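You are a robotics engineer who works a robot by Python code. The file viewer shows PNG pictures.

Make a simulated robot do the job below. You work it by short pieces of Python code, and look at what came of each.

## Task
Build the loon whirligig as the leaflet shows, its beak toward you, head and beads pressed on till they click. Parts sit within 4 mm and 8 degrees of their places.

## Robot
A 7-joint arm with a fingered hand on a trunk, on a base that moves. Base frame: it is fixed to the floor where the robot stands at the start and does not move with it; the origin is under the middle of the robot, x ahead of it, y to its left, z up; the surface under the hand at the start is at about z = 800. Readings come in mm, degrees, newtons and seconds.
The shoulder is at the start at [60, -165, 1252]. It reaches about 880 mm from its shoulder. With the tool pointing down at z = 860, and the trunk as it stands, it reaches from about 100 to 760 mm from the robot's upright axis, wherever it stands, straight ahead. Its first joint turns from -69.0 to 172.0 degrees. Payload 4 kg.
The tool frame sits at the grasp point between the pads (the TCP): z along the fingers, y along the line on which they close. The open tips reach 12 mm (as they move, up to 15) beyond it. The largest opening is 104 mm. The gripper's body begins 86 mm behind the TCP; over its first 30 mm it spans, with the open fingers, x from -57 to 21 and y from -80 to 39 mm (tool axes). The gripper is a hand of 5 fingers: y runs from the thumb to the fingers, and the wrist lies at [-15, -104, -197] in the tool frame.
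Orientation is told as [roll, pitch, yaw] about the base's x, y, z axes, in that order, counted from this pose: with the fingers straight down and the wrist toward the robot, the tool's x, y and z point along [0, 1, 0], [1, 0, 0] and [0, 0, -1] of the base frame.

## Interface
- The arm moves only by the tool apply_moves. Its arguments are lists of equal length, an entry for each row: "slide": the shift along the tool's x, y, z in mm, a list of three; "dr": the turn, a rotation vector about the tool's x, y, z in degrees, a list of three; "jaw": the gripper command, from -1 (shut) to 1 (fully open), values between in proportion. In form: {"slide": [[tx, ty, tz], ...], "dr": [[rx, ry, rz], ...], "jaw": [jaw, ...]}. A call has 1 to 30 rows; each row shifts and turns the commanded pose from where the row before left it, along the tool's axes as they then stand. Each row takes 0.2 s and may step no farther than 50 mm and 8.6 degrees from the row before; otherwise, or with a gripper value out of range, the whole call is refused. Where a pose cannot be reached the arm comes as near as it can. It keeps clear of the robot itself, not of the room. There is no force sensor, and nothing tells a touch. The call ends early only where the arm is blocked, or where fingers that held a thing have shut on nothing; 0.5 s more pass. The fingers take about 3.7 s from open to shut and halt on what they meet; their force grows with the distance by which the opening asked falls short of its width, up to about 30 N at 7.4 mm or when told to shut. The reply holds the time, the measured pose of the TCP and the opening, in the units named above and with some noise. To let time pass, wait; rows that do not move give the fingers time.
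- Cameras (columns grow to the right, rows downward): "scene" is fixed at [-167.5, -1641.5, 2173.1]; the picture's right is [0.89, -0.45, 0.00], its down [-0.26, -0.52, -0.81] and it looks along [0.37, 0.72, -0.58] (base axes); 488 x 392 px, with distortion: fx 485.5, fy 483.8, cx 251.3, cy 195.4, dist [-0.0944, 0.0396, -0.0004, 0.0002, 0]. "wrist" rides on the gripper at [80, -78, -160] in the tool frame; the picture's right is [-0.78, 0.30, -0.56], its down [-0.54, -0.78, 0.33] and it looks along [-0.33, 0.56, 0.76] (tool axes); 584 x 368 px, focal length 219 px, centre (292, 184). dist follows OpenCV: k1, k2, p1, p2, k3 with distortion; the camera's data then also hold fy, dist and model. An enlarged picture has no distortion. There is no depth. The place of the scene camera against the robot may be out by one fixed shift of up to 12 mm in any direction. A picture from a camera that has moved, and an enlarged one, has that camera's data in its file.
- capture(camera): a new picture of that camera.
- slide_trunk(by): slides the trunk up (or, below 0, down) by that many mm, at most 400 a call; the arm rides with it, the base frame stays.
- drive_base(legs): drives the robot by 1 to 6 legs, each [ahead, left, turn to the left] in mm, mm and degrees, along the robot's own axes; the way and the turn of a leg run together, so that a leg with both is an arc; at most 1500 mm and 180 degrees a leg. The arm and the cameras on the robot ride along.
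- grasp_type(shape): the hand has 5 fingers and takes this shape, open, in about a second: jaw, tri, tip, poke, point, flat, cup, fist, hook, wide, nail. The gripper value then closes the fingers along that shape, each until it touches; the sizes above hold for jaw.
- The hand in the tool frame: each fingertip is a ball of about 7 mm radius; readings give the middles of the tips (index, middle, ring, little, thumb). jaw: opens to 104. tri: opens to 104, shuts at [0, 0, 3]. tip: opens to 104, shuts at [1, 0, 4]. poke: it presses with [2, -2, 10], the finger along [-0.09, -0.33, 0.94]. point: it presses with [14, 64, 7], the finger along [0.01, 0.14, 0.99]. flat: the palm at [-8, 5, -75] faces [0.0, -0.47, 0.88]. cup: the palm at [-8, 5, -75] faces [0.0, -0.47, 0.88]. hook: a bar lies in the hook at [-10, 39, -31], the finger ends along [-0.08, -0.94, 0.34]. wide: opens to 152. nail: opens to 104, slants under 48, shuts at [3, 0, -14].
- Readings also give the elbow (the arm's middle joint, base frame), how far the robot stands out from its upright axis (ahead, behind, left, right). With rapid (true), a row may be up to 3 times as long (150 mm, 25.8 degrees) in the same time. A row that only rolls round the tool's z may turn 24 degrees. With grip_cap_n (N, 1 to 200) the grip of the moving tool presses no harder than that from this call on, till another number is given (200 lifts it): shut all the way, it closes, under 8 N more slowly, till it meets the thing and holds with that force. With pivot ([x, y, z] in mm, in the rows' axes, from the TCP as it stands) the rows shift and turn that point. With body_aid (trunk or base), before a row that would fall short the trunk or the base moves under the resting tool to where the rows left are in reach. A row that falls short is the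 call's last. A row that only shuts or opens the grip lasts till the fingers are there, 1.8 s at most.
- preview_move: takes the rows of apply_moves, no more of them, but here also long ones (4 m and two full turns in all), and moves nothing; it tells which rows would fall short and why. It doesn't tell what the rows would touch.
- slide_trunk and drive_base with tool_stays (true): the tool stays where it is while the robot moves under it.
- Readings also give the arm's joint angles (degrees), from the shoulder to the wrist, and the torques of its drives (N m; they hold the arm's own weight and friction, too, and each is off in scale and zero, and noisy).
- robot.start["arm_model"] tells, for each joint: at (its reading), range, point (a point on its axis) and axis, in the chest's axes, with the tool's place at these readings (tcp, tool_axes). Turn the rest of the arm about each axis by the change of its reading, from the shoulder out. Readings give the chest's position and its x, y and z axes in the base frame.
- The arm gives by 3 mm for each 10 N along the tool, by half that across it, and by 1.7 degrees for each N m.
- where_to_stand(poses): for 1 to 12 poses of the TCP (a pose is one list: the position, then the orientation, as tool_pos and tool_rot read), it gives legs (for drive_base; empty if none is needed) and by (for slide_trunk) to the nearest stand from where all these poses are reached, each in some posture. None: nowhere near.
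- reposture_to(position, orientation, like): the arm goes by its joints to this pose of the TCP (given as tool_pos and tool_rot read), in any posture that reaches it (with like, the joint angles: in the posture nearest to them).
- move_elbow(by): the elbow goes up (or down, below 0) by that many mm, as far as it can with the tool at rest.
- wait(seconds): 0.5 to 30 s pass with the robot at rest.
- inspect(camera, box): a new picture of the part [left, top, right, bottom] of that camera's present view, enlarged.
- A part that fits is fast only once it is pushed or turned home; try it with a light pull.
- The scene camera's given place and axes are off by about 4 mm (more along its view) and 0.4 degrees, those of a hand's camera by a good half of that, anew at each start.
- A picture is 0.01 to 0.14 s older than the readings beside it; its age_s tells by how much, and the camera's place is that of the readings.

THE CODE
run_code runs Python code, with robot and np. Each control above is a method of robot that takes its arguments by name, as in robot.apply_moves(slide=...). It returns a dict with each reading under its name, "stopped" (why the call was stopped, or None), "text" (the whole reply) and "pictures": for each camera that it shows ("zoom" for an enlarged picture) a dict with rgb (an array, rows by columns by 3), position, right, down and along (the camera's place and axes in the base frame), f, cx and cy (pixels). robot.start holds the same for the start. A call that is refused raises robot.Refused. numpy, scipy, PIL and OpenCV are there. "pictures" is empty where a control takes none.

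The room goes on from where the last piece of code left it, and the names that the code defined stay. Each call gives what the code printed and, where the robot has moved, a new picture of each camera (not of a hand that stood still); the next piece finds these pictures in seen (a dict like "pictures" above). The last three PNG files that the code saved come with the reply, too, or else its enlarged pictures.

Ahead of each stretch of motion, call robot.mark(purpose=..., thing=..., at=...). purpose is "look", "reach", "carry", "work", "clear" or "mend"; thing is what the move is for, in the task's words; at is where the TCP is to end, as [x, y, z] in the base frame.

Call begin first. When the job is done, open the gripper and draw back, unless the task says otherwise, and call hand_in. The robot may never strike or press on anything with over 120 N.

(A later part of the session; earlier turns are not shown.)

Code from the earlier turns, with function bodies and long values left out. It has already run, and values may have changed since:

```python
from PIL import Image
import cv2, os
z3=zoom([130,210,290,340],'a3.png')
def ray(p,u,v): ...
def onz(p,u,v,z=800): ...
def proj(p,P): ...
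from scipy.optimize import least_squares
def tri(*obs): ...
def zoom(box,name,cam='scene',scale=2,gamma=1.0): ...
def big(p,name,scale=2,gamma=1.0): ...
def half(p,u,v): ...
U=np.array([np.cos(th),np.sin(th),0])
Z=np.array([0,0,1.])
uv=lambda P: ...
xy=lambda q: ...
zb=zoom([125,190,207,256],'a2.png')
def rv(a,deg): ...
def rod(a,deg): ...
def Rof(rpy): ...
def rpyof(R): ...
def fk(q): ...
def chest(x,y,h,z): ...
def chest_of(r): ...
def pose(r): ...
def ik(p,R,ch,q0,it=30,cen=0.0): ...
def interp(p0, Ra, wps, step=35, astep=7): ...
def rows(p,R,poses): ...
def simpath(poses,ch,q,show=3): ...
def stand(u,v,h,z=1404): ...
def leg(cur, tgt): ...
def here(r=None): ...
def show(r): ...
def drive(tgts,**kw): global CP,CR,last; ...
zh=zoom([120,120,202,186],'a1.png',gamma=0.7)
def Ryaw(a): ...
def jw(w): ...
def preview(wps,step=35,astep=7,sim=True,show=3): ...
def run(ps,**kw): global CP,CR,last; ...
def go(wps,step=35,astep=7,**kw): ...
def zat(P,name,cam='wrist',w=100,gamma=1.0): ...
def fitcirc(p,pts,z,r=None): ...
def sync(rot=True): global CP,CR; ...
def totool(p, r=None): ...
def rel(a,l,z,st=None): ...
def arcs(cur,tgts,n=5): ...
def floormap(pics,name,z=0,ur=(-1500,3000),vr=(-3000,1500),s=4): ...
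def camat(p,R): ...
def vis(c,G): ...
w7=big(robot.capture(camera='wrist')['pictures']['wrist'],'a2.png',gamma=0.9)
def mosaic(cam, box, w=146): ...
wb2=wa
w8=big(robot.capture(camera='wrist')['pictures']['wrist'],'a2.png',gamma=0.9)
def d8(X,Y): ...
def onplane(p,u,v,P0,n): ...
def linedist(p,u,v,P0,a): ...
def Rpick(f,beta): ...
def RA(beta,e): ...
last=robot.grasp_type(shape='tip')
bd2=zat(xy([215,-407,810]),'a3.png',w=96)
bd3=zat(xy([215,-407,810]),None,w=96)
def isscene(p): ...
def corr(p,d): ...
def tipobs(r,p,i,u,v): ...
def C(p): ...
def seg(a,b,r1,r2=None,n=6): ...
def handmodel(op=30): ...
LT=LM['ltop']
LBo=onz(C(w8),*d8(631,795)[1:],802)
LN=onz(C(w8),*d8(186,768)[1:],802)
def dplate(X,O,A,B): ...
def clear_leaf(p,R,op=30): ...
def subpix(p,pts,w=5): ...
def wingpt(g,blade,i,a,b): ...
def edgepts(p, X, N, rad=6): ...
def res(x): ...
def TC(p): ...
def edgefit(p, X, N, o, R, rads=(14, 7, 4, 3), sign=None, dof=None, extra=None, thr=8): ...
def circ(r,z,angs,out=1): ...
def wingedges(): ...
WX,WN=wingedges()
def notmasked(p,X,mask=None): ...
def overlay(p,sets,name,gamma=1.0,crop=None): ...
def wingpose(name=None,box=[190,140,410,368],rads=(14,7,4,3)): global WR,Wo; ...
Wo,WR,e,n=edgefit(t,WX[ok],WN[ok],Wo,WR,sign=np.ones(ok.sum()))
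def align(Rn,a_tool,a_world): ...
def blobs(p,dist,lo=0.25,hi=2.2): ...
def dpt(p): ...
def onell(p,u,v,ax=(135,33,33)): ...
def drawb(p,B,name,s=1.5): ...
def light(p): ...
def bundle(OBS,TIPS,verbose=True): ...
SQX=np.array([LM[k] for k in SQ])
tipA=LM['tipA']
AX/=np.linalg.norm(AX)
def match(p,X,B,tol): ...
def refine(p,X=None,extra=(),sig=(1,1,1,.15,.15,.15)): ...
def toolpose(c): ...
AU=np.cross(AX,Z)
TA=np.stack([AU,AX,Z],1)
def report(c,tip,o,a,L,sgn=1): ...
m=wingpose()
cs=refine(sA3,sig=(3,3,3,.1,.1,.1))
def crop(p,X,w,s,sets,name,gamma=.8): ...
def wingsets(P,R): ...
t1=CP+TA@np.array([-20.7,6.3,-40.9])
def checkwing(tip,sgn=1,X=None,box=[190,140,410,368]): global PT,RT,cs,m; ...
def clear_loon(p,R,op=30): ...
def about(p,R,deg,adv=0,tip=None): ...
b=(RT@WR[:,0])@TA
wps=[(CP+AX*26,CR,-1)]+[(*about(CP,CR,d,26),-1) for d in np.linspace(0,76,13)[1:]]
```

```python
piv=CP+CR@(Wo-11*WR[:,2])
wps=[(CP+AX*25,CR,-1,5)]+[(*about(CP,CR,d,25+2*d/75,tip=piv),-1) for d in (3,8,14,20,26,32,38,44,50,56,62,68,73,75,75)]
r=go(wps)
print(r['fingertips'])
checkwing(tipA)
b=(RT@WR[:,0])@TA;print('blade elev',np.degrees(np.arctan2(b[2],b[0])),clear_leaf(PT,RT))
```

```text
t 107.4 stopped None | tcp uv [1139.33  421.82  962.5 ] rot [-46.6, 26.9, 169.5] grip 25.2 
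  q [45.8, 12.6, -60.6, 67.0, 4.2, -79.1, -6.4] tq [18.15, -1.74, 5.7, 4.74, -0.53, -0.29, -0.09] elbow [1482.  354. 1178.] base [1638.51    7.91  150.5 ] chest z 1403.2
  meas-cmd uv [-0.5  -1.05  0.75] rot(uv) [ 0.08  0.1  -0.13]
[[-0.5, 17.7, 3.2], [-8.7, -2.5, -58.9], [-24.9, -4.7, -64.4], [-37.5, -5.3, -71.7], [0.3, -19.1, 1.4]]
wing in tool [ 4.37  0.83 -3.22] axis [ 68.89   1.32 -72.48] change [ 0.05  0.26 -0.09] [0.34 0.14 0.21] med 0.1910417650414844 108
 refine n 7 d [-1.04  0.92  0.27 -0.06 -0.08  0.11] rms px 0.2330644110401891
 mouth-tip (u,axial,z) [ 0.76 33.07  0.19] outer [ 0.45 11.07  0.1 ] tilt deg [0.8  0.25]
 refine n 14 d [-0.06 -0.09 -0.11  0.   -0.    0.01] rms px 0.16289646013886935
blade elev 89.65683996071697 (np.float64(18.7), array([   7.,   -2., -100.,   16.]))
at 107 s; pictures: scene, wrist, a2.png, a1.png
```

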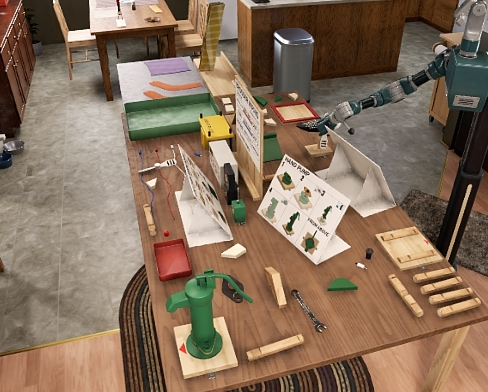

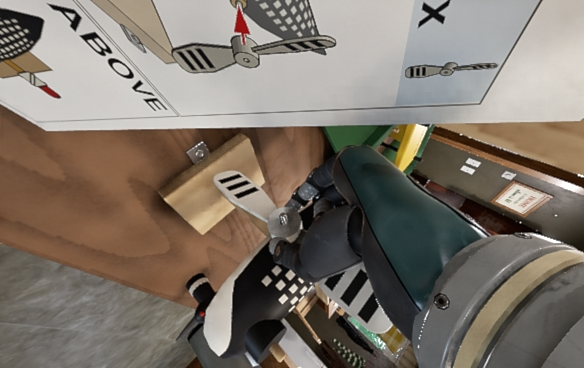

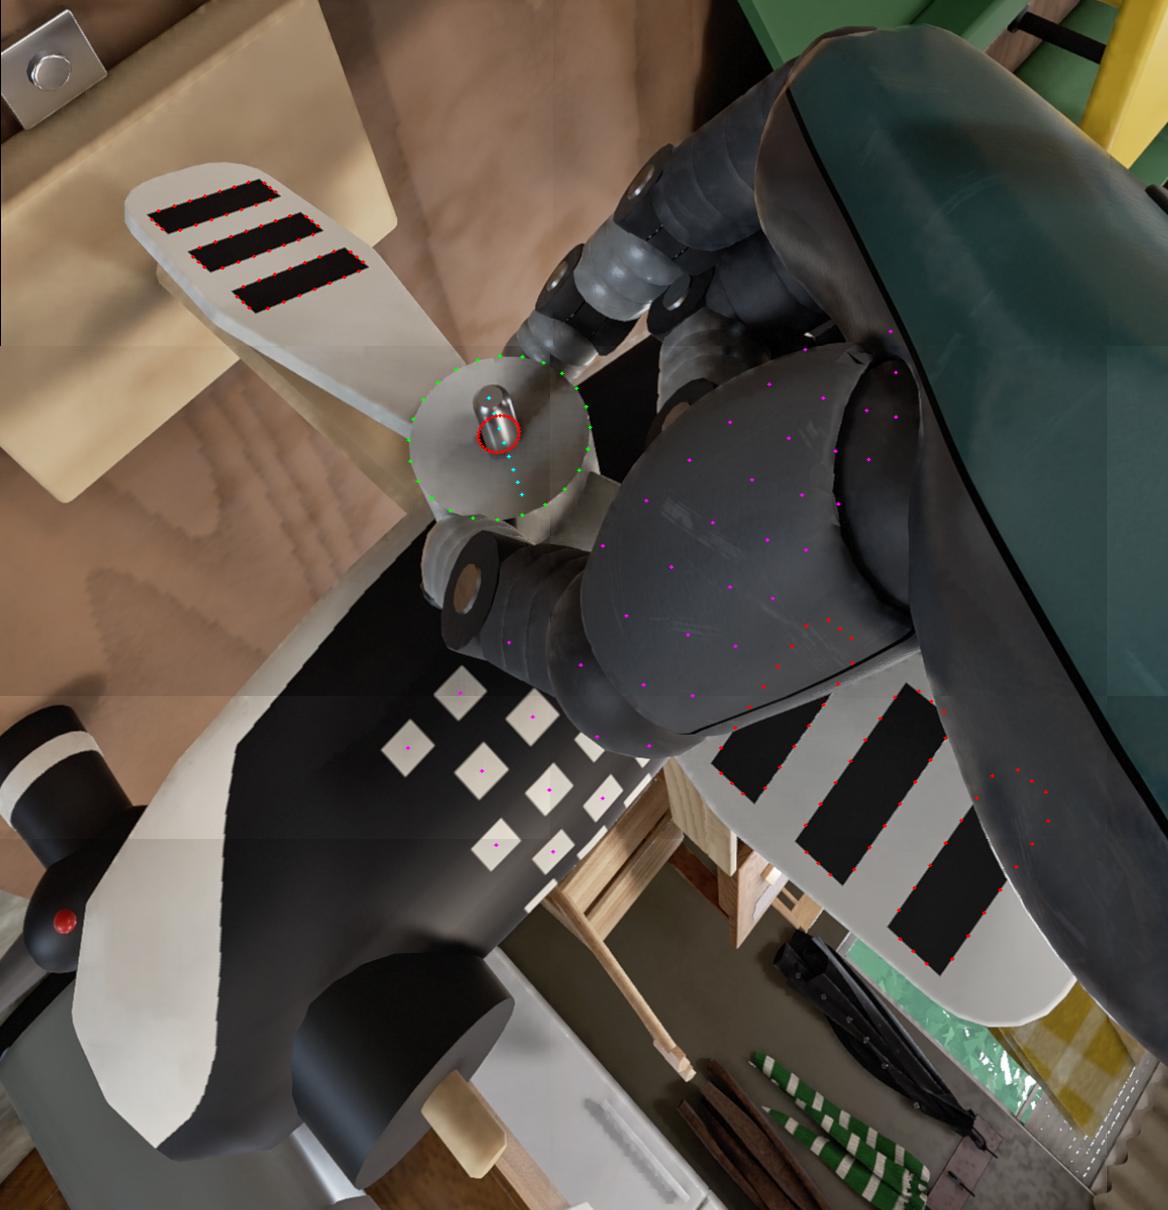

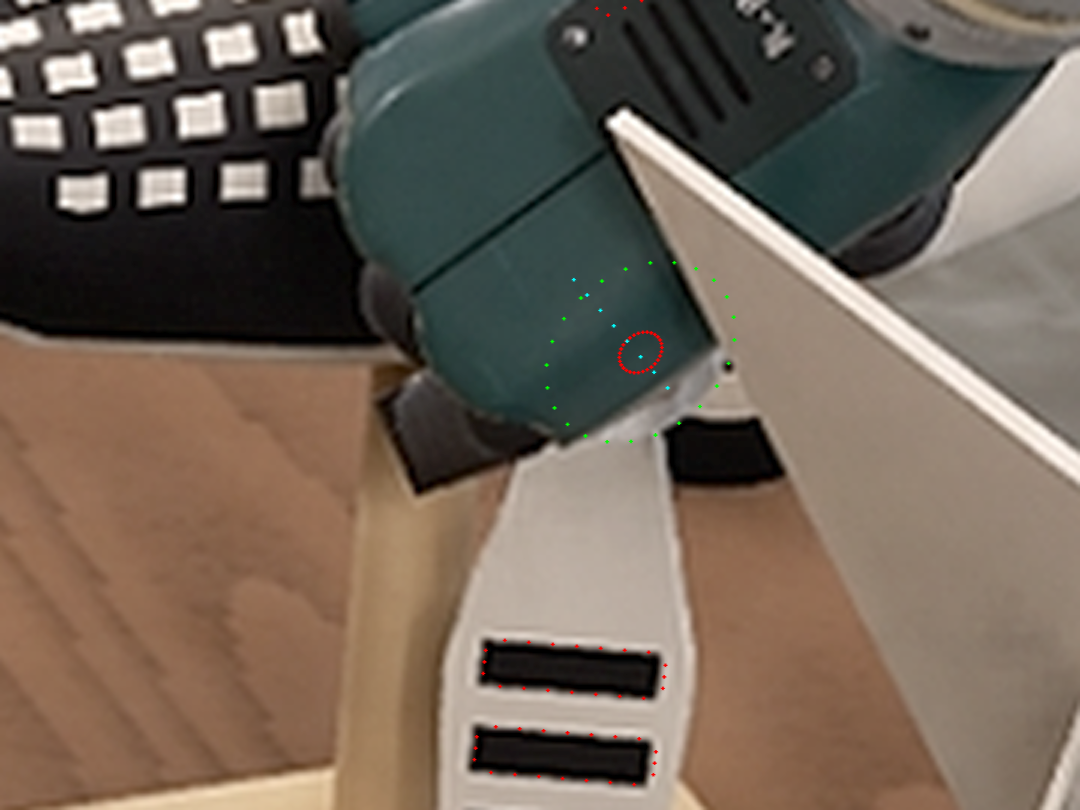

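```python
for n,a,b in [('pump top',half(z3,490,352),(w7,950,165)),('spout',half(z3,245,600),(w7,931,226)),('handle end',half(z3,740,548),(w7,850,188))]:
    X,e=tri((C(a[0]),*a[1:]),(C(b[0]),*b[1:]));print(n,uv(X),e)
def bladepts(o,R):
    out=[]
    for bl in (-1,1):
        for r_ in np.arange(14,108,3):
            hw=np.interp(r_,[14,56,96,107],[8,19,17,9])
            for b in np.linspace(-1,1,9): out.append(np.array([r_,b*hw*.906,-11+b*hw*.423])*[bl,bl,1])
    out+=[p for z in (-1.5,-11,-20.5) for p in circ(13.5,z,range(0,360,15))[0]]
    return o+np.array(out)@R.T
def clear_pts(p,R,X,op=30):
    S=handmodel(op);D=np.linalg.norm((p+S[:,:3]@R.T)[:,None]-X[None],axis=2).min(1)-S[:,3]-1.5;return round(float(D.min()),1)
BA=bladepts(PT+RT@Wo+AX*2.3,RT@WR)
p0=PT+AX*2.3
h=here()[2]
out=[(p0+TA@[0,-7,6],RT,jw(52),5),(p0+TA@[2,-14,35],RT,jw(52),15),(p0+TA@[10,-24,75],RT,jw(52),22),(p0+TA@[40,-50,135],RT,jw(52)),(rel(530,-45,1150),Rpick(h-45,43),jw(52))]
for p,R,j in interp(p0,RT,[(p0,RT,0)]+out): print(uv(p).round(),clear_leaf(p,R,52)[0],clear_loon(p,R,52),clear_pts(p,R,BA,52))
off=CP-PT
outc=[(w[0]+off,CR if w[1] is RT else w[1],*w[2:]) for w in out]
preview(outc)
```

```text
pump top [ 326.52 -616.88 1153.42] [8.33 8.33]
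spout [ 176.65 -618.1  1040.56] [14.2 14.2]
handle end [ 446.25 -624.1   991.2 ] [2.39 2.39]
[1140.  425.  961.] 20.9 21.4 0.3
[1140.  421.  964.] 18.2 25.3 1.3
[1140.  418.  967.] 15.7 29.2 3.1
[1141.  414.  982.] 16.0 32.1 5.5
[1142.  411.  996.] 16.4 36.7 8.3
[1146.  406. 1016.] 16.9 47.0 8.8
[1150.  401. 1036.] 22.0 60.6 10.0
[1160.  392. 1056.] 32.6 79.0 19.9
[1170.  384. 1076.] 48.6 98.5 31.4
[1181.  375. 1096.] 64.8 118.5 44.8
[1182.  372. 1099.] 69.1 123.5 48.2
[1183.  368. 1102.] 73.7 127.4 51.8
[1184.  365. 1105.] 78.8 131.3 55.5
[1185.  361. 1108.] 84.7 134.9 59.3
[1185.  357. 1111.] 90.4 138.4 63.3
[1186.  354. 1113.] 95.2 141.8 67.3
[1187.  350. 1116.] 99.3 145.0 71.3
[1188.  347. 1119.] 103.2 148.1 75.4
[1189.  343. 1122.] 105.9 151.1 79.5
[1190.  340. 1125.] 108.6 154.0 83.6
[1191.  336. 1127.] 111.4 156.9 87.8
[1192.  333. 1130.] 114.4 159.7 91.9
[1193.  329. 1133.] 117.3 162.4 96.0
[1194.  326. 1136.] 120.3 165.1 100.2
[1195.  322. 1139.] 123.3 167.8 104.3
[1196.  319. 1142.] 126.3 170.5 108.4
[1197.  315. 1144.] 129.2 172.5 112.5
[1198.  312. 1147.] 132.0 174.5 116.6
[1199.  308. 1150.] 134.8 176.9 120.8
0 tcp [1140.  421.  965.] q [ 45.  15. -61.  75.   4. -83.  -6.] err 0.0 elbow [1476.  376. 1163.] wrist [1169.  288. 1143.]
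3 tcp [1142.  411.  997.] q [ 46.  16. -60.  80.   5. -89.  -7.] err 0.0 elbow [1474.  381. 1168.] wrist [1171.  279. 1175.]
6 tcp [1160.  393. 1057.] q [  47.   18.  -58.   92.    7. -100.   -8.] err 0.0 elbow [1475.  393. 1177.] wrist [1189.  260. 1235.]
9 tcp [1181.  372. 1100.] q [  47.   18.  -54.  101.    8. -108.   -4.] err 0.0 elbow [1478.  395. 1177.] wrist [1214.  248. 1283.]
12 tcp [1184.  362. 1108.] q [  42.   18.  -46.  106.    7. -108.    9.] err 0.0 elbow [1492.  386. 1160.] wrist [1233.  262. 1303.]
15 tcp [1187.  351. 1116.] q [  37.   17.  -38.  112.    5. -106.   22.] err 0.0 elbow [1509.  372. 1139.] wrist [1259.  274. 1314.]
18 tcp [1190.  340. 1125.] q [  30.   15.  -31.  118.    2. -104.   35.] err 0.0 elbow [1529.  350. 1117.] wrist [1288.  279. 1317.]
21 tcp [1193.  330. 1133.] q [  23.   12.  -26.  124.   -3. -100.   48.] err 0.0 elbow [1551.  318. 1095.] wrist [1318.  277. 1311.]
24 tcp [1196.  319. 1142.] q [ 15.   7. -22. 129.  -9. -94.  61.] err 0.0 elbow [1574.  276. 1075.] wrist [1346.  266. 1300.]
27 tcp [1199.  309. 1150.] q [  7.   1. -21. 132. -17. -87.  75.] err 0.0 elbow [1598.  224. 1062.] wrist [1368.  247. 1284.]
28 every row is in reach
fingertips at the last pose, as now bent (base frame): [[1233.0, 85.0, 1148.0], [1283.0, 67.0, 1187.0], [1299.0, 67.0, 1181.0], [1312.0, 67.0, 1177.0], [1236.0, 48.0, 1149.0]]
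at 107 s; pictures: scene, wrist
```

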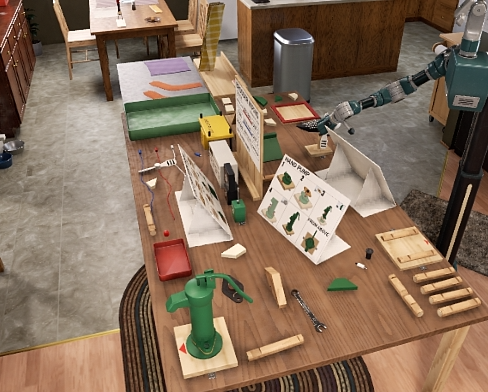

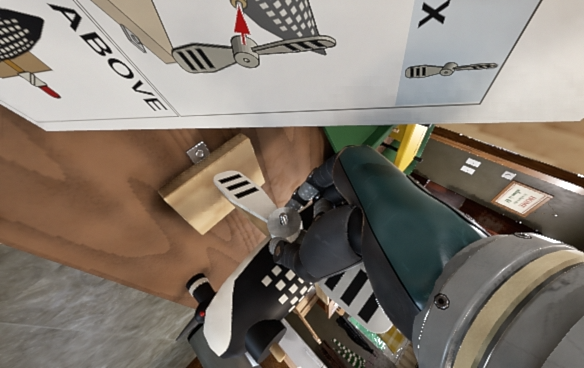

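```python
pc=CP+AX*2.5
r=go([(pc,CR,-1,1.3),(pc,CR,-1)])
robot.mark(purpose='clear',thing='first wing',at=outc[-1][0].tolist())
r=go([(pc,CR,jw(44))]+outc[:4])
w13=big(robot.capture(camera='wrist')['pictures']['wrist'],'a2.png',gamma=0.8)
sz=zat(tipA,'a1.png','scene',w=82,gamma=0.8)
```

```text
t 108.1 stopped None | tcp uv [1138.41  423.37  962.3 ] rot [-46.6, 26.8, 169.5] grip 25.1 
  q [45.9, 12.6, -60.5, 66.6, 4.4, -78.7, -6.6] tq [17.84, -1.45, 5.17, 4.54, -0.65, -0.06, -0.06] elbow [1482.  354. 1178.] base [1638.51    7.91  150.5 ] chest z 1403.2
  meas-cmd uv [-1.39 -2.    0.55] rot(uv) [ 0.08  0.2  -0.13]
t 111.5 stopped None | tcp uv [1180.19  374.   1096.7 ] rot [-46.6, 26.8, 169.6] grip 51.3 
  q [49.2, 17.0, -57.6, 94.4, 8.7, -104.6, -8.2] tq [17.62, -1.64, 5.78, 4.44, -0.65, -0.07, -0.08] elbow [1487.  383. 1197.] base [1638.51    7.91  150.5 ] chest z 1402.1
  meas-cmd uv [-0.3  -1.73 -0.05] rot(uv) [ 0.08  0.2  -0.03]
at 111 s; pictures: scene, wrist, a2.png, a1.png
```

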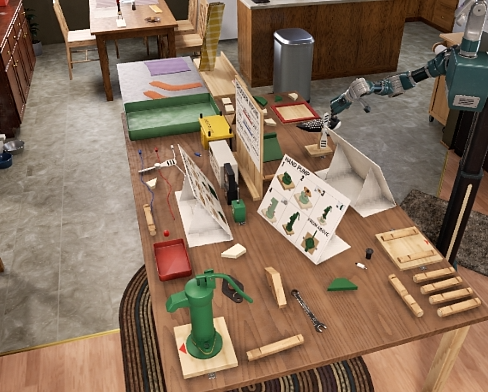

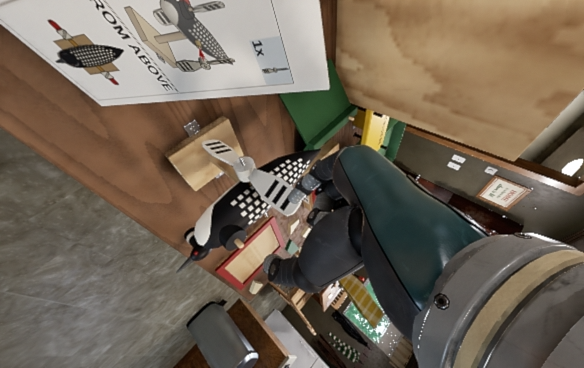

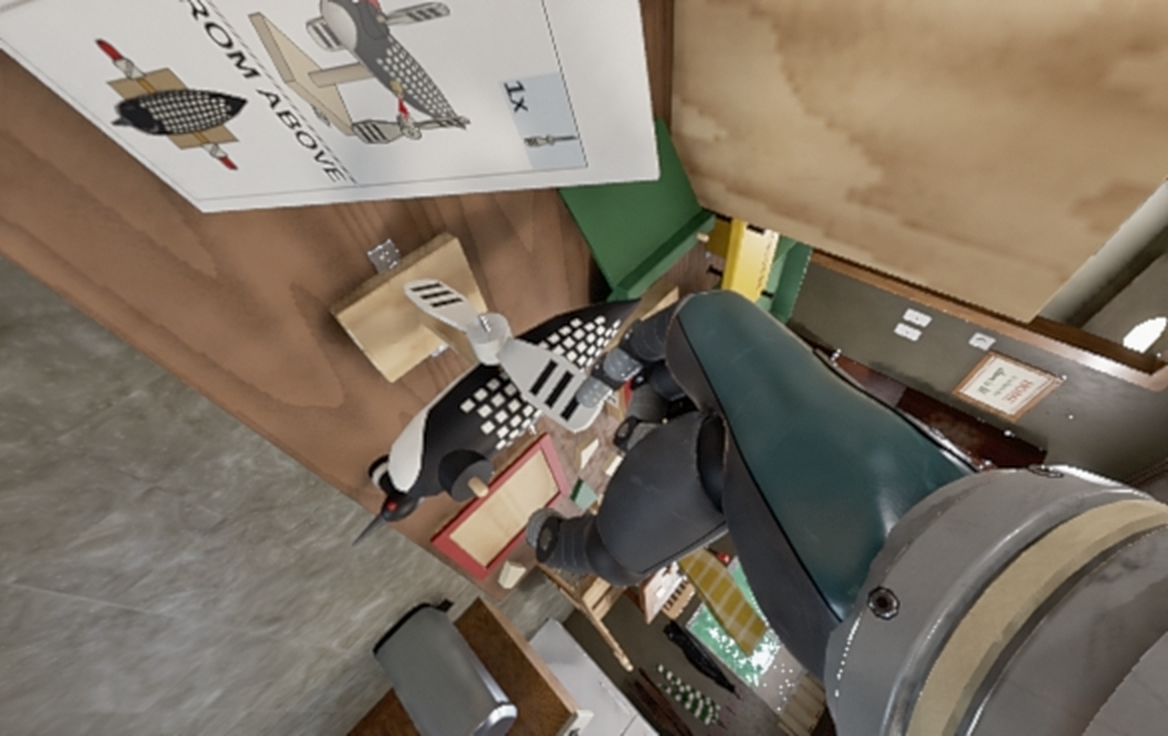

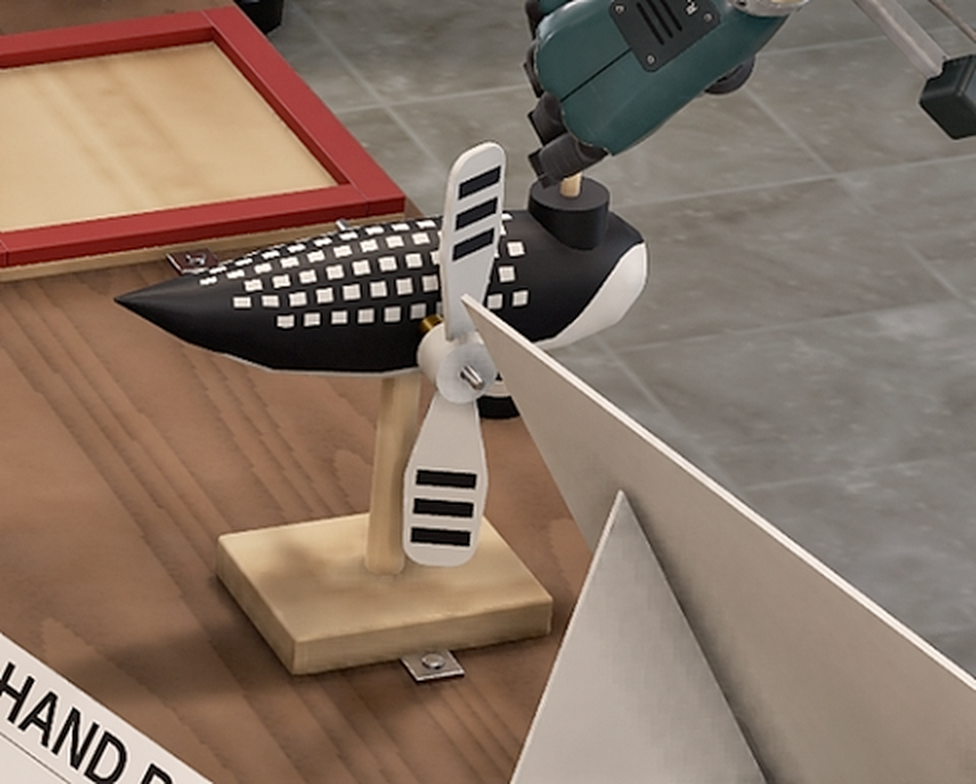

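```python
def wingon(c,tip,sgn,o0=13.6,ang=90,rads=(10,6,4,3),mask=False):
    zax=-sgn*AX;xax=np.cos(np.radians(ang))*AU+np.sin(np.radians(ang))*Z;R=np.stack([xax,np.cross(zax,xax),zax],1);o=tip+sgn*AX*o0
    ok=np.arange(len(WX))<120
    if mask: ok&=notmasked(c,o+WX@R.T)
    o,R,e,n=edgefit(c,WX[ok],WN[ok],o,R,sign=np.ones(ok.sum()),rads=rads,dof=[[*AX,0,0,0],[0,0,0,*AX]])
    b=R[:,0]@TA;print('wing outer face in from tip',sgn*(o-tip)@AX,'blade elev',np.degrees(np.arctan2(b[2],b[0])),e,n);return o,R
oA,RAw=wingon(refine(sz,sig=(3,3,3,.1,.1,.1)),tipA,1)
m13=mosaic('wrist',[160,100,340,270],w=96)
oA,RAw=wingon(refine(m13),tipA,1)
BA=bladepts(oA,RAw)
def dseg(X,a,b):
    a=np.array(a,float);b=np.array(b,float);t=np.clip((X-a)@(b-a)/((b-a)@(b-a)),0,1);return np.linalg.norm(X-a-np.outer(t,b-a),axis=1)
print('cabin top',uv(onz(C(zh),697,291,1064)),'pump leaflet',uv(onz(C(w7),771,168,1064)),uv(onz(C(w8),*d8(450,68)[1:],1064)))
def obst(X):
    X=uv(X);A=np.array
    return dict(pump=np.minimum.reduce([dseg(X,(280,-612,800),(280,-612,1080))-50,dseg(X,(275,-615,1140),(370,-618,1130))-25,dseg(X,(370,-618,1130),(447,-624,990))-12,dseg(X,(185,-615,1050),(280,-612,1065))-32]),
     cabin=dplate(X,A([508,-100,802.]),A([357,-100,1064.]),A([508,322,802.])),
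     cabinG=np.minimum(dseg(X,(328,-18,802),(390,-18,1010)),dseg(X,(328,236,802),(390,236,1010))),
     loonleaf=dplate(X,uv(LBo),uv(LT),uv(LN)),
     wingA=dseg(X,(1139,430,865),(1139,430,1055))-18,
     board=dplate(X,A([700,140,800.]),A([700,140,1330.]),A([700,620,800.])),wall=X[:,0]+1110)
def bodyspheres(p,R,el,op=50):
    S=handmodel(op);wr=p+R@np.array([-15,-104,-197.])
    return np.r_[np.c_[p+S[:,:3]@R.T,S[:,3]],np.array(seg(wr,el,48,55,8)),[[*el,70]]]
def checkdrive(tgts,p=None,R=None,el=None,extra=None):
    p=CP if p is None else p;R=CR if R is None else R;el=np.array(last['elbow']) if el is None else el
    S=bodyspheres(p,R,el)
    if extra is not None: S=np.r_[S,np.c_[extra,np.full(len(extra),2)]]
    cur=here();c0=xy([*cur[:2],0]);h0=cur[2];best={};tb=1e9
    for t in tgts:
        t=list(t);t[2]=cur[2]+(t[2]-cur[2]+180)%360-180
        a,l,d=leg(cur,t);q=np.array(cur[:2],float)
        for k in range(40):
            h=np.radians(cur[2]+d*(k+.5)/40);q=q+np.array([a*np.cos(h)-l*np.sin(h),a*np.sin(h)+l*np.cos(h)])/40
            X=(S[:,:3]-c0)@rv(Z,np.degrees(h)-h0).T+xy([*q,0])
            for n,v in obst(X).items():
                v=(v-S[:,3]).min()
                if v<best.get(n,(1e9,))[0]: best[n]=(round(v),q.round().tolist())
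            tb=min(tb,np.linalg.norm(q-np.clip(q,[120,-790],[1335,1320])))
        cur=t
    print(best,'axis to table',round(tb))
X,e=tri((C(bd2),553,363),(C(w8),*d8(499,64)[1:]),(C(wb2),651,402));print('bead2 top',uv(X),e)
Image.fromarray(bd3['rgb']).save('a1.png')
tg=[(1690,-760,150),(1560,-1040,150),(1290,-1160,152),(100,-1160,155),(-200,-1010,95),(-290,-700,32)]
arcs(here(),tg)
checkdrive(tg,outc[-1][0],outc[-1][1],xy([1590,280,1080]))
```

```text
refine n 29 d [ 0.16 -0.19  0.33  0.   -0.01  0.02] rms px 0.12375574434371482
wing outer face in from tip 13.709004478437373 blade elev 89.8823232175793 0.482493180809936 120
 refine n 22 d [-0.15  0.23 -0.17 -0.   -0.07 -0.08] rms px 0.18996143893909617
wing outer face in from tip 13.709941705099414 blade elev 90.03832589981381 0.48210721386055466 115
cabin top [ 359.73  318.89 1064.  ] pump leaflet [ 928.05 -305.55 1064.  ] [ 794.79   97.61 1064.  ]
bead2 top [ 220.5  -396.99  819.67] [4.23 4.79 0.64]
[-425.8, 641.2, -0.5] [(1649, -146, 150), (1660, -299, 150), (1670, -453, 150), (1680, -606, 150), (1690, -760, 150)]
[-27.4, 307.5, 0.0] [(1664, -816, 150), (1638, -872, 150), (1612, -928, 150), (1586, -984, 150), (1560, -1040, 150)]
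[178.0, 235.9, 2.0] [(1506, -1063, 150), (1451, -1087, 151), (1397, -1111, 151), (1344, -1135, 152), (1290, -1160, 152)]
[1065.1, 531.0, 3.0] [(1052, -1155, 153), (814, -1153, 153), (576, -1153, 154), (338, -1155, 154), (100, -1160, 155)]
[308.9, 167.2, -60.0] [(30, -1157, 143), (-38, -1139, 131), (-101, -1108, 119), (-155, -1064, 107), (-200, -1010, 95)]
[249.7, 230.3, -63.0] [(-245, -959, 83), (-277, -900, 70), (-296, -835, 58), (-301, -767, 45), (-290, -700, 32)]
{'pump': (82, [-290.0, -700.0]), 'cabin': (382, [-296.0, -725.0]), 'cabinG': (481, [-297.0, -733.0]), 'loonleaf': (100, [1670.0, -453.0]), 'wingA': (127, [1640.0, -11.0]), 'board': (482, [1640.0, -11.0]), 'wall': (722, [56.0, -1160.0])} axis to table 305
at 111 s; pictures: a1.png
```

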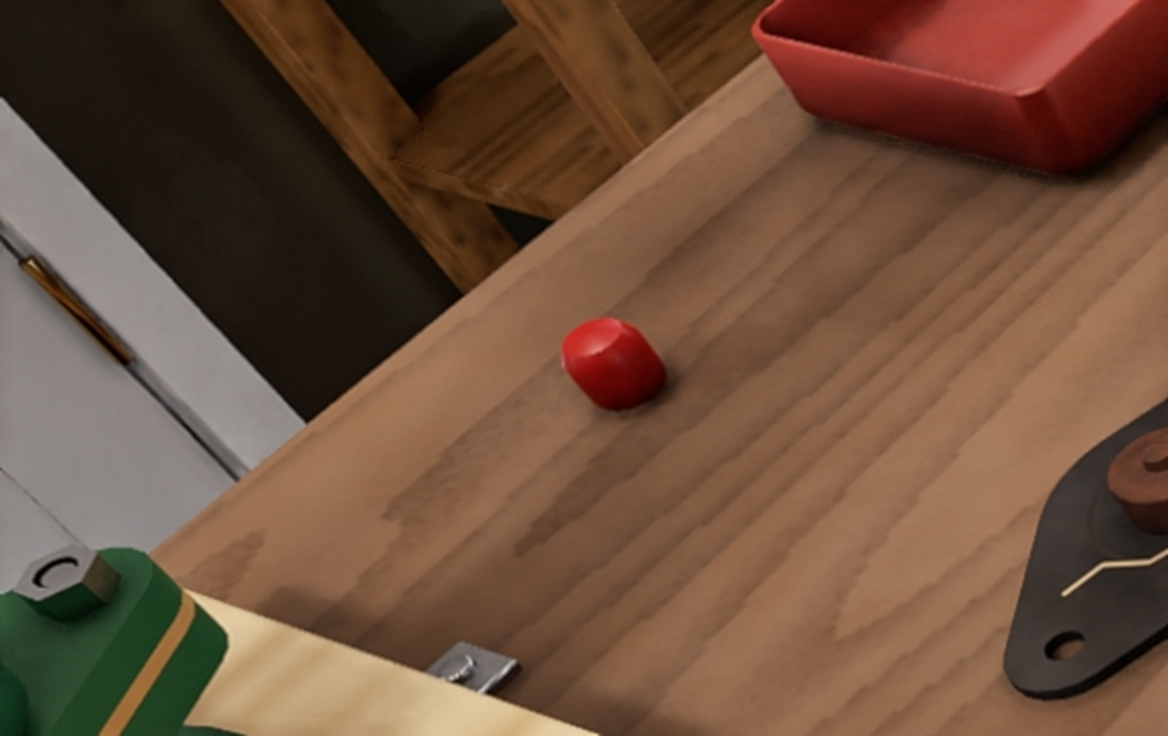

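```python
X,e=tri((C(bd2),553,363),(C(bd3),596,336));print(uv(X),e);bead2=X.copy()
robot.mark(purpose='reach',thing='first bead',at=(bead2-[0,0,10]).tolist())
r=go([outc[-1]],astep=8)
checkdrive(tg)
r=drive(tg)
w14=big(robot.capture(camera='wrist')['pictures']['wrist'],'a2.png',gamma=0.9)
b1=zat(bead2,'a1.png',w=96)
```

```text
[ 225.7  -398.11  819.81] [0.56 0.56]
t 115.1 stopped None | tcp uv [1198.46  307.6  1150.2 ] rot [43.0, 0.2, 94.3] grip 51.3 
  q [14.3, 12.1, -27.5, 127.5, -10.7, -87.8, 88.0] tq [10.6, -1.02, 2.67, 5.88, -0.43, 0.5, -0.17] elbow [1612.  287. 1082.] base [1638.51    7.91  150.5 ] chest z 1401.6
  meas-cmd uv [-0.88 -1.08 -0.11] rot(uv) [-0.19 -0.05  0.1 ]
{'pump': (82, [-290.0, -700.0]), 'cabin': (382, [-296.0, -725.0]), 'cabinG': (481, [-297.0, -733.0]), 'loonleaf': (100, [1670.0, -453.0]), 'wingA': (127, [1640.0, -11.0]), 'board': (482, [1640.0, -11.0]), 'wall': (722, [56.0, -1160.0])} axis to table 305
[[-425.8, 641.2, -0.5], [-27.4, 307.5, 0.0], [178.0, 235.9, 2.0], [1065.1, 531.0, 3.0], [308.9, 167.2, -60.0], [249.7, 230.3, -63.0]]
t 134.6 stopped None | tcp uv [ 187.  -451.  1150.5] rot [43.1, -0.2, -25.0] grip 51.3 
  q [14.1, 12.3, -27.6, 127.6, -10.9, -87.8, 87.9] tq [10.53, -1.45, 1.99, 5.86, -0.61, 0.48, -0.13] elbow [ -34. -803. 1081.] base [-287.12 -687.69   30.9 ] chest z 1402.0
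at 135 s; pictures: scene, wrist, a2.png, a1.png
```

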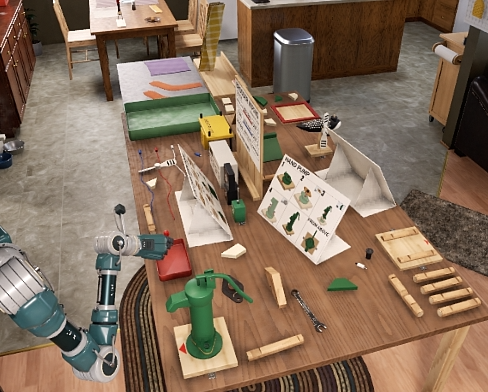

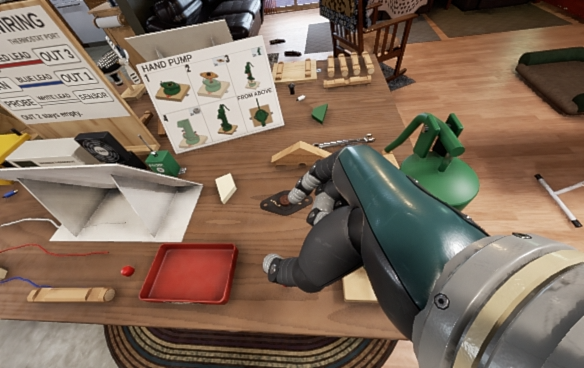

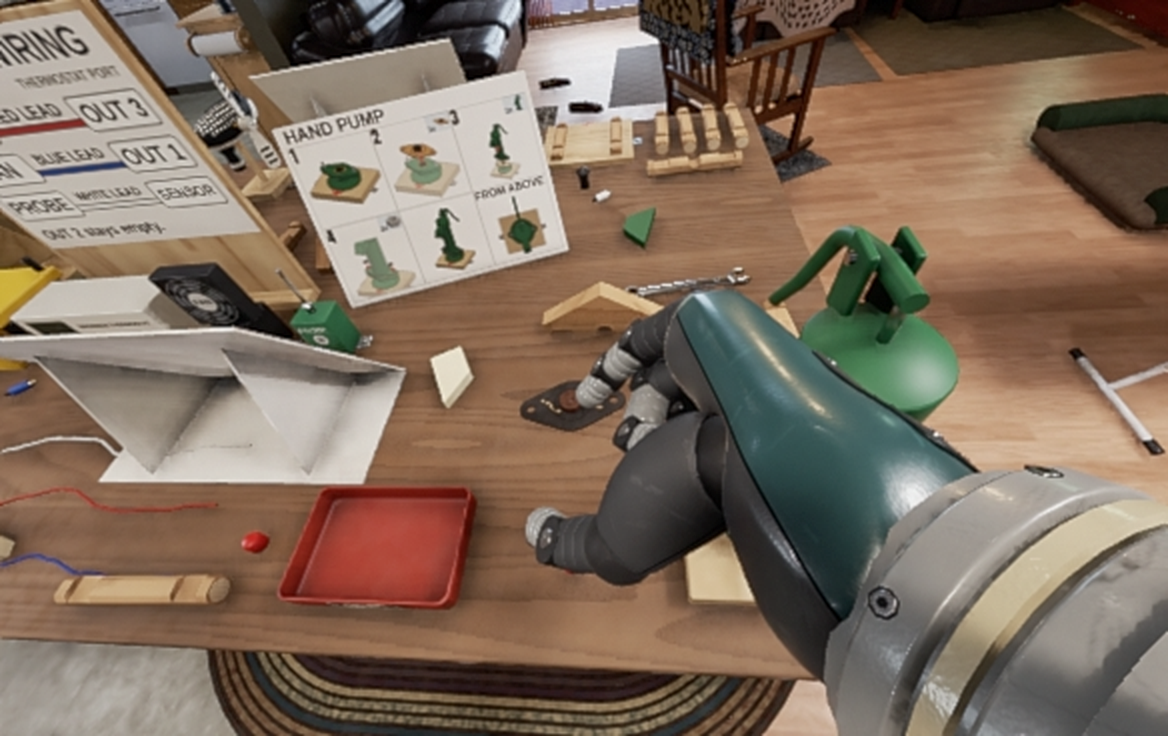

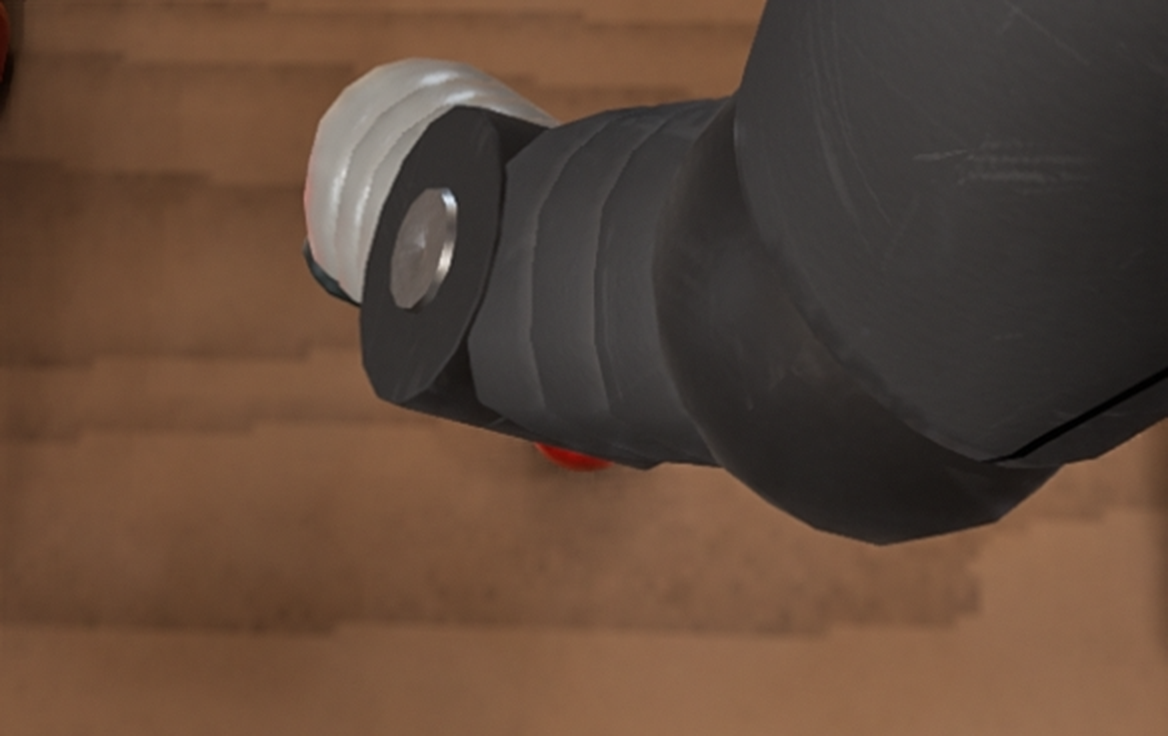

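```python
sync()
def checkpath(wps,op=50,step=35,astep=7):
    q=last['joint angles'];ch=chest_of(last);best={}
    for p,R,j in interp(CP,CR,wps,step,astep):
        q,e,ps=ik(p,R,ch,q);S=bodyspheres(p,R,ps[3],op)
        for n,v in obst(S[:,:3]).items():
            v=(v-S[:,3]).min()
            if v<best.get(n,(1e9,))[0]: best[n]=(round(v),uv(p).round().tolist())
    print({k:v for k,v in best.items() if v[0]<150})
Rk=Rpick(-24,43)
pb=bead2.copy();pb[2]=812
wps=[(xy([205,-412,1050]),Rk,jw(48)),(pb+[0,0,38]-Rk@np.array([0,0,12]),Rk,jw(46))]
checkpath(wps+[(pb,Rk,0)]);preview(wps+[(pb,Rk,0)])
b1w=zat(xy([235,8,810]),'a1.png',w=96);b1s=zat(xy([235,8,810]),None,'scene',w=82)
q=crop(C(b1s),xy([235,8,810]),70,7,[],'a2.png')
```

```text
{'pump': (64, [208.0, -411.0, 1018.0])}
0 tcp [ 191. -441. 1125.] q [ 11.  11. -30. 128. -17. -86.  91.] err 0.0 elbow [ -35. -797. 1070.] wrist [  50. -552. 1259.]
3 tcp [ 205. -412. 1050.] q [  9.   6. -34. 113. -29. -78. 103.] err 0.0 elbow [ -61. -778. 1063.] wrist [  50. -503. 1184.]
6 tcp [ 214. -409.  954.] q [  6.   7. -34.  98. -34. -63. 113.] err 0.0 elbow [ -72. -791. 1061.] wrist [  59. -499. 1088.]
9 tcp [ 222. -406.  859.] q [  7.   5. -35.  79. -42. -50. 126.] err 0.0 elbow [ -72. -776. 1062.] wrist [  68. -496.  993.]
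11 tcp [ 226. -398.  812.] q [ 10.   2. -35.  66. -49. -43. 135.] err 0.0 elbow [ -67. -753. 1064.] wrist [  71. -489.  946.]
12 every row is in reach
fingertips at the last pose, as now bent (base frame): [[172.0, -451.0, 808.0], [120.0, -465.0, 840.0], [107.0, -477.0, 834.0], [98.0, -486.0, 832.0], [117.0, -415.0, 809.0]]
at 135 s; pictures: scene, wrist, a1.png, a2.png
```

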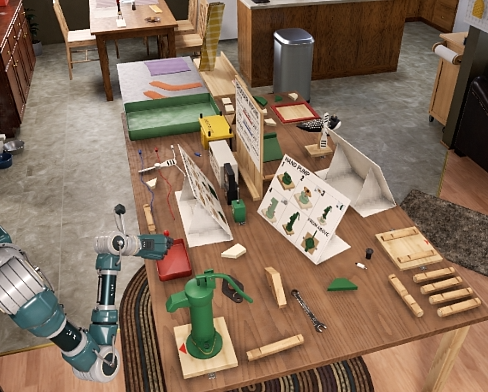

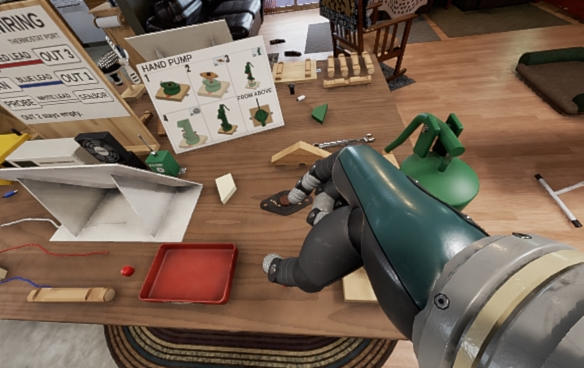

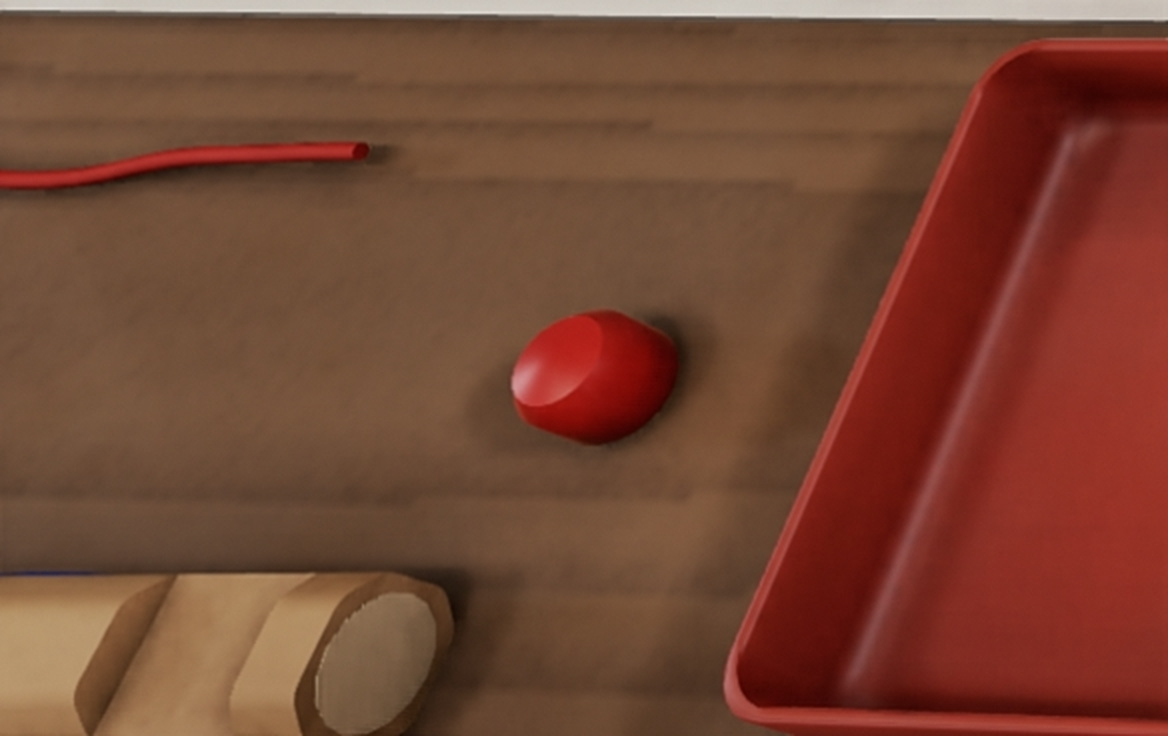

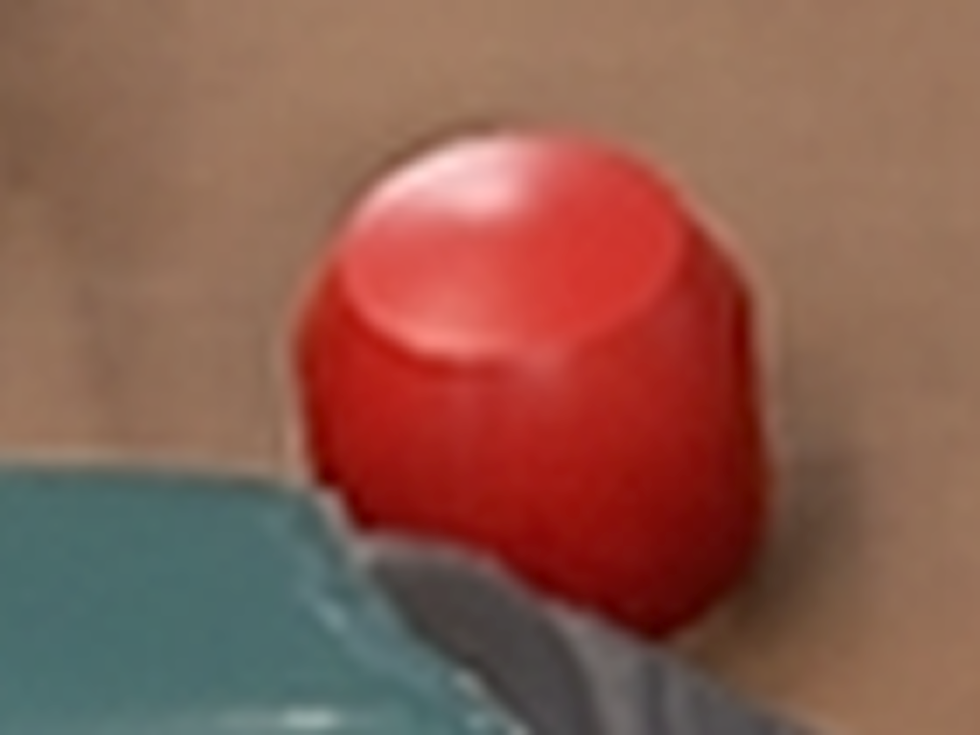

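```python
r=go(wps+[wps[-1]])
print(r['fingertips'])
b2=zat(pb,'a1.png',w=96);rb2=last
```

```text
t 137.6 stopped None | tcp uv [ 225.27 -405.72  857.2 ] rot [42.9, 0.1, -35.3] grip 46.0 
  q [13.2, 8.3, -41.5, 73.1, -37.9, -50.8, 131.9] tq [10.97, -1.96, 2.24, 7.19, -0.7, 0.06, -0.12] elbow [ -54. -782. 1077.] base [-287.06 -687.47   30.8 ] chest z 1402.1
  meas-cmd uv [ 2.9  -0.14 -1.58] rot(uv) [-0.05  0.13  0.  ]
[[0.2, 30.4, 4.0], [-9.0, -3.1, -47.1], [-25.0, -7.2, -55.6], [-36.5, -7.5, -61.4], [0.4, -30.6, 3.6]]
at 138 s; pictures: scene, wrist, a1.png
```

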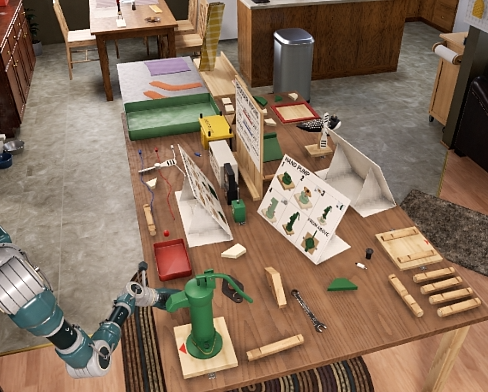

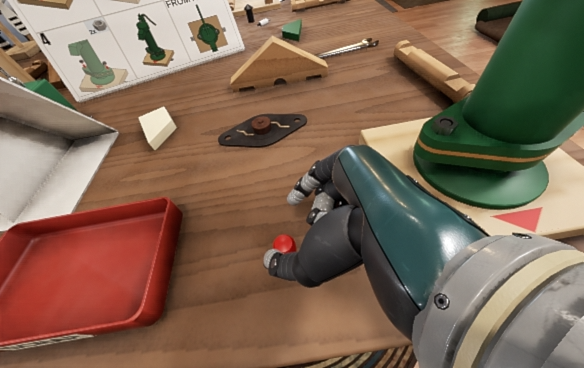

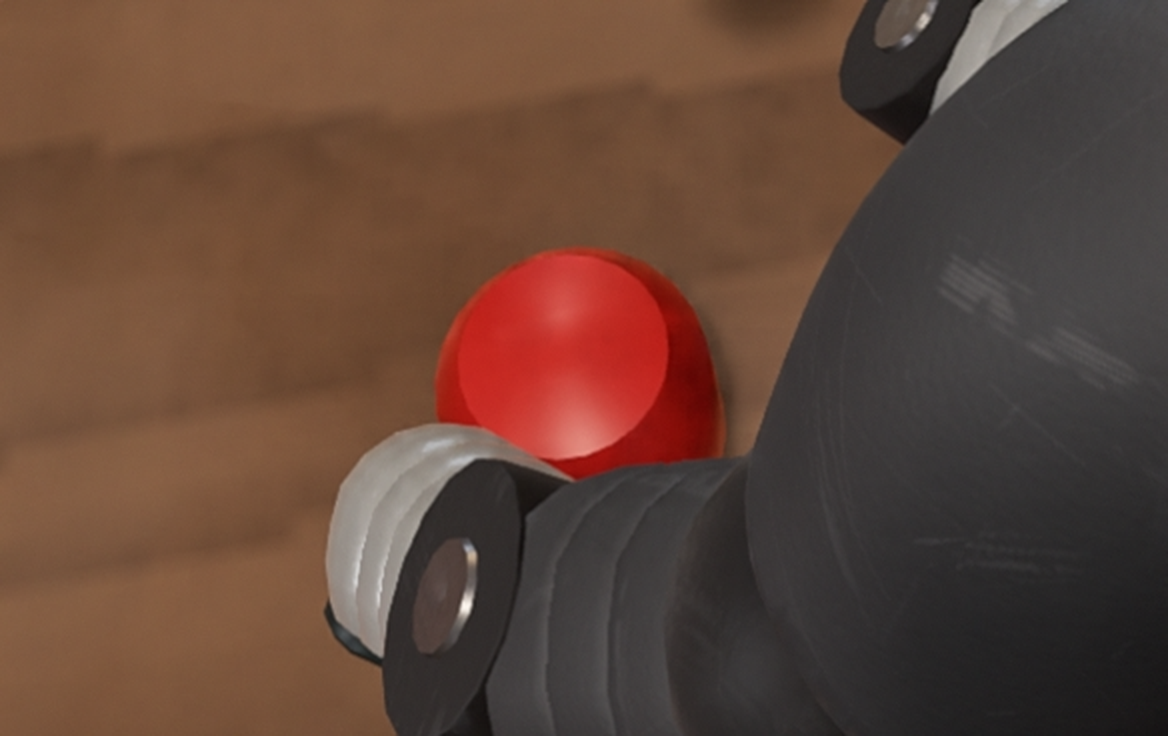

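```python
def redness(im):
    f=cv2.GaussianBlur(im.astype(np.float32),(0,0),0.8);return (f[...,0]-f[...,1])/(f[...,0]+f[...,1]+8)
def redcontour(p,X,thr=0.42):
    b=(redness(p['rgb'])>thr).astype(np.uint8);u,v=proj(p,X)[0]
    cs_=[c for c in cv2.findContours(b,cv2.RETR_EXTERNAL,cv2.CHAIN_APPROX_NONE)[0] if len(c)>40]
    c=min(cs_,key=lambda c:np.linalg.norm(c[:,0].mean(0)-[u,v]));return c[:,0]+0.5
ANG=np.arange(0,360,6)
def beadpts(g):
    r0,Rr,r3,z1,z2,Hb=g
    return np.r_[circ(r3,0,ANG)[0],circ(Rr,z2-Hb,ANG)[0],circ(Rr,z1-Hb,ANG)[0],circ(r0,-Hb,ANG)[0]]
DIRS=np.c_[np.cos(np.radians(np.arange(0,360,5))),np.sin(np.radians(np.arange(0,360,5)))]
vs=[(C(zb),0),(C(b1w),0),(C(bd2),1),(C(bd3),1)];cen=[xy([235,8,812]),pb]
sup=[(redcontour(p,cen[i])@DIRS.T).max(0)+0.3 for p,i in vs]
def res(x):
    M=beadpts(x[:6]);out=[]
    for k,((p,i),h) in enumerate(zip(vs,sup)):
        out.append(((proj(p,x[6+3*i:9+3*i]+M)+x[12+2*k:14+2*k])@DIRS.T).max(0)-h)
    out.append(x[12:]/4)
    out.append(proj(vs[1][0],x[6:9])[0]+x[14:16]-[557,361])
    return np.concatenate(out)
s=least_squares(res,np.r_[10,12,9,4,18,24,cen[0]+[0,0,12],cen[1]+[0,0,12],np.zeros(8)],loss='soft_l1');print(s.x[:6],uv(s.x[6:9]),uv(s.x[9:12]),s.x[12:],s.fun.std())
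BG=s.x[:6].copy();bead1=s.x[6:9].copy()
for z in (820,822,824,826): print(fitcirc(C(b2),[(459,360),(472,305),(520,265),(575,254),(630,272),(662,318),(667,360),(645,415),(600,449),(555,459),(470,410)],z))
```

```text
[10.98 11.61  9.34  2.63 14.6  18.76] [233.41  -2.34 825.48] [ 223.77 -399.34  818.01] [ 7.92 -0.27  0.79  1.37 -1.84  0.5   3.6  -1.28] 1.0390931540548471
(array([ 224.43, -398.93,  820.  ]), np.float64(9.00357887345852), np.float64(0.223801577515216))
(array([ 223.57, -399.16,  822.  ]), np.float64(8.918235503412872), np.float64(0.22168020089592844))
(array([ 222.7 , -399.38,  824.  ]), np.float64(8.832892133366819), np.float64(0.2195588242484785))
(array([ 221.83, -399.61,  826.  ]), np.float64(8.747548763320372), np.float64(0.21743744761895378))
at 138 s; pictures: none, as the robot has not moved
```

```python
Bc=xy([224.4,-398.9,810.3]);pg=Bc-Rk@np.array([-0.3,0,3.0]);print(uv(pg))
sync(rot=False)
robot.mark(purpose='reach',thing='first bead',at=pg.tolist())
r=go([(pg+[0,0,9],Rk,jw(42),18),(pg+[0,0,.5],Rk,jw(38),4.5),(pg+[0,0,.5],Rk,jw(38))])
print(r['fingertips'])
b3=zat(Bc,'a1.png',w=96);rb3=last
```

```text
[ 223.66 -400.57  812.7 ]
t 138.7 stopped None | tcp uv [ 222.17 -400.94  813.4 ] rot [42.9, 0.1, -35.3] grip 35.8 
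  q [15.3, 5.3, -43.1, 61.2, -44.3, -45.5, 141.0] tq [11.4, -2.89, 1.89, 6.74, -0.65, -0.09, -0.12] elbow [ -57. -759. 1077.] base [-287.06 -687.47   30.8 ] chest z 1401.8
  meas-cmd uv [-1.49 -0.37  0.2 ] rot(uv) [-0.05  0.13  0.  ]
[[0.3, 25.5, 4.4], [-9.0, -3.1, -47.1], [-24.7, -7.5, -54.9], [-36.3, -7.7, -62.1], [0.2, -25.9, 3.3]]
at 139 s; pictures: scene, wrist, a1.png
```

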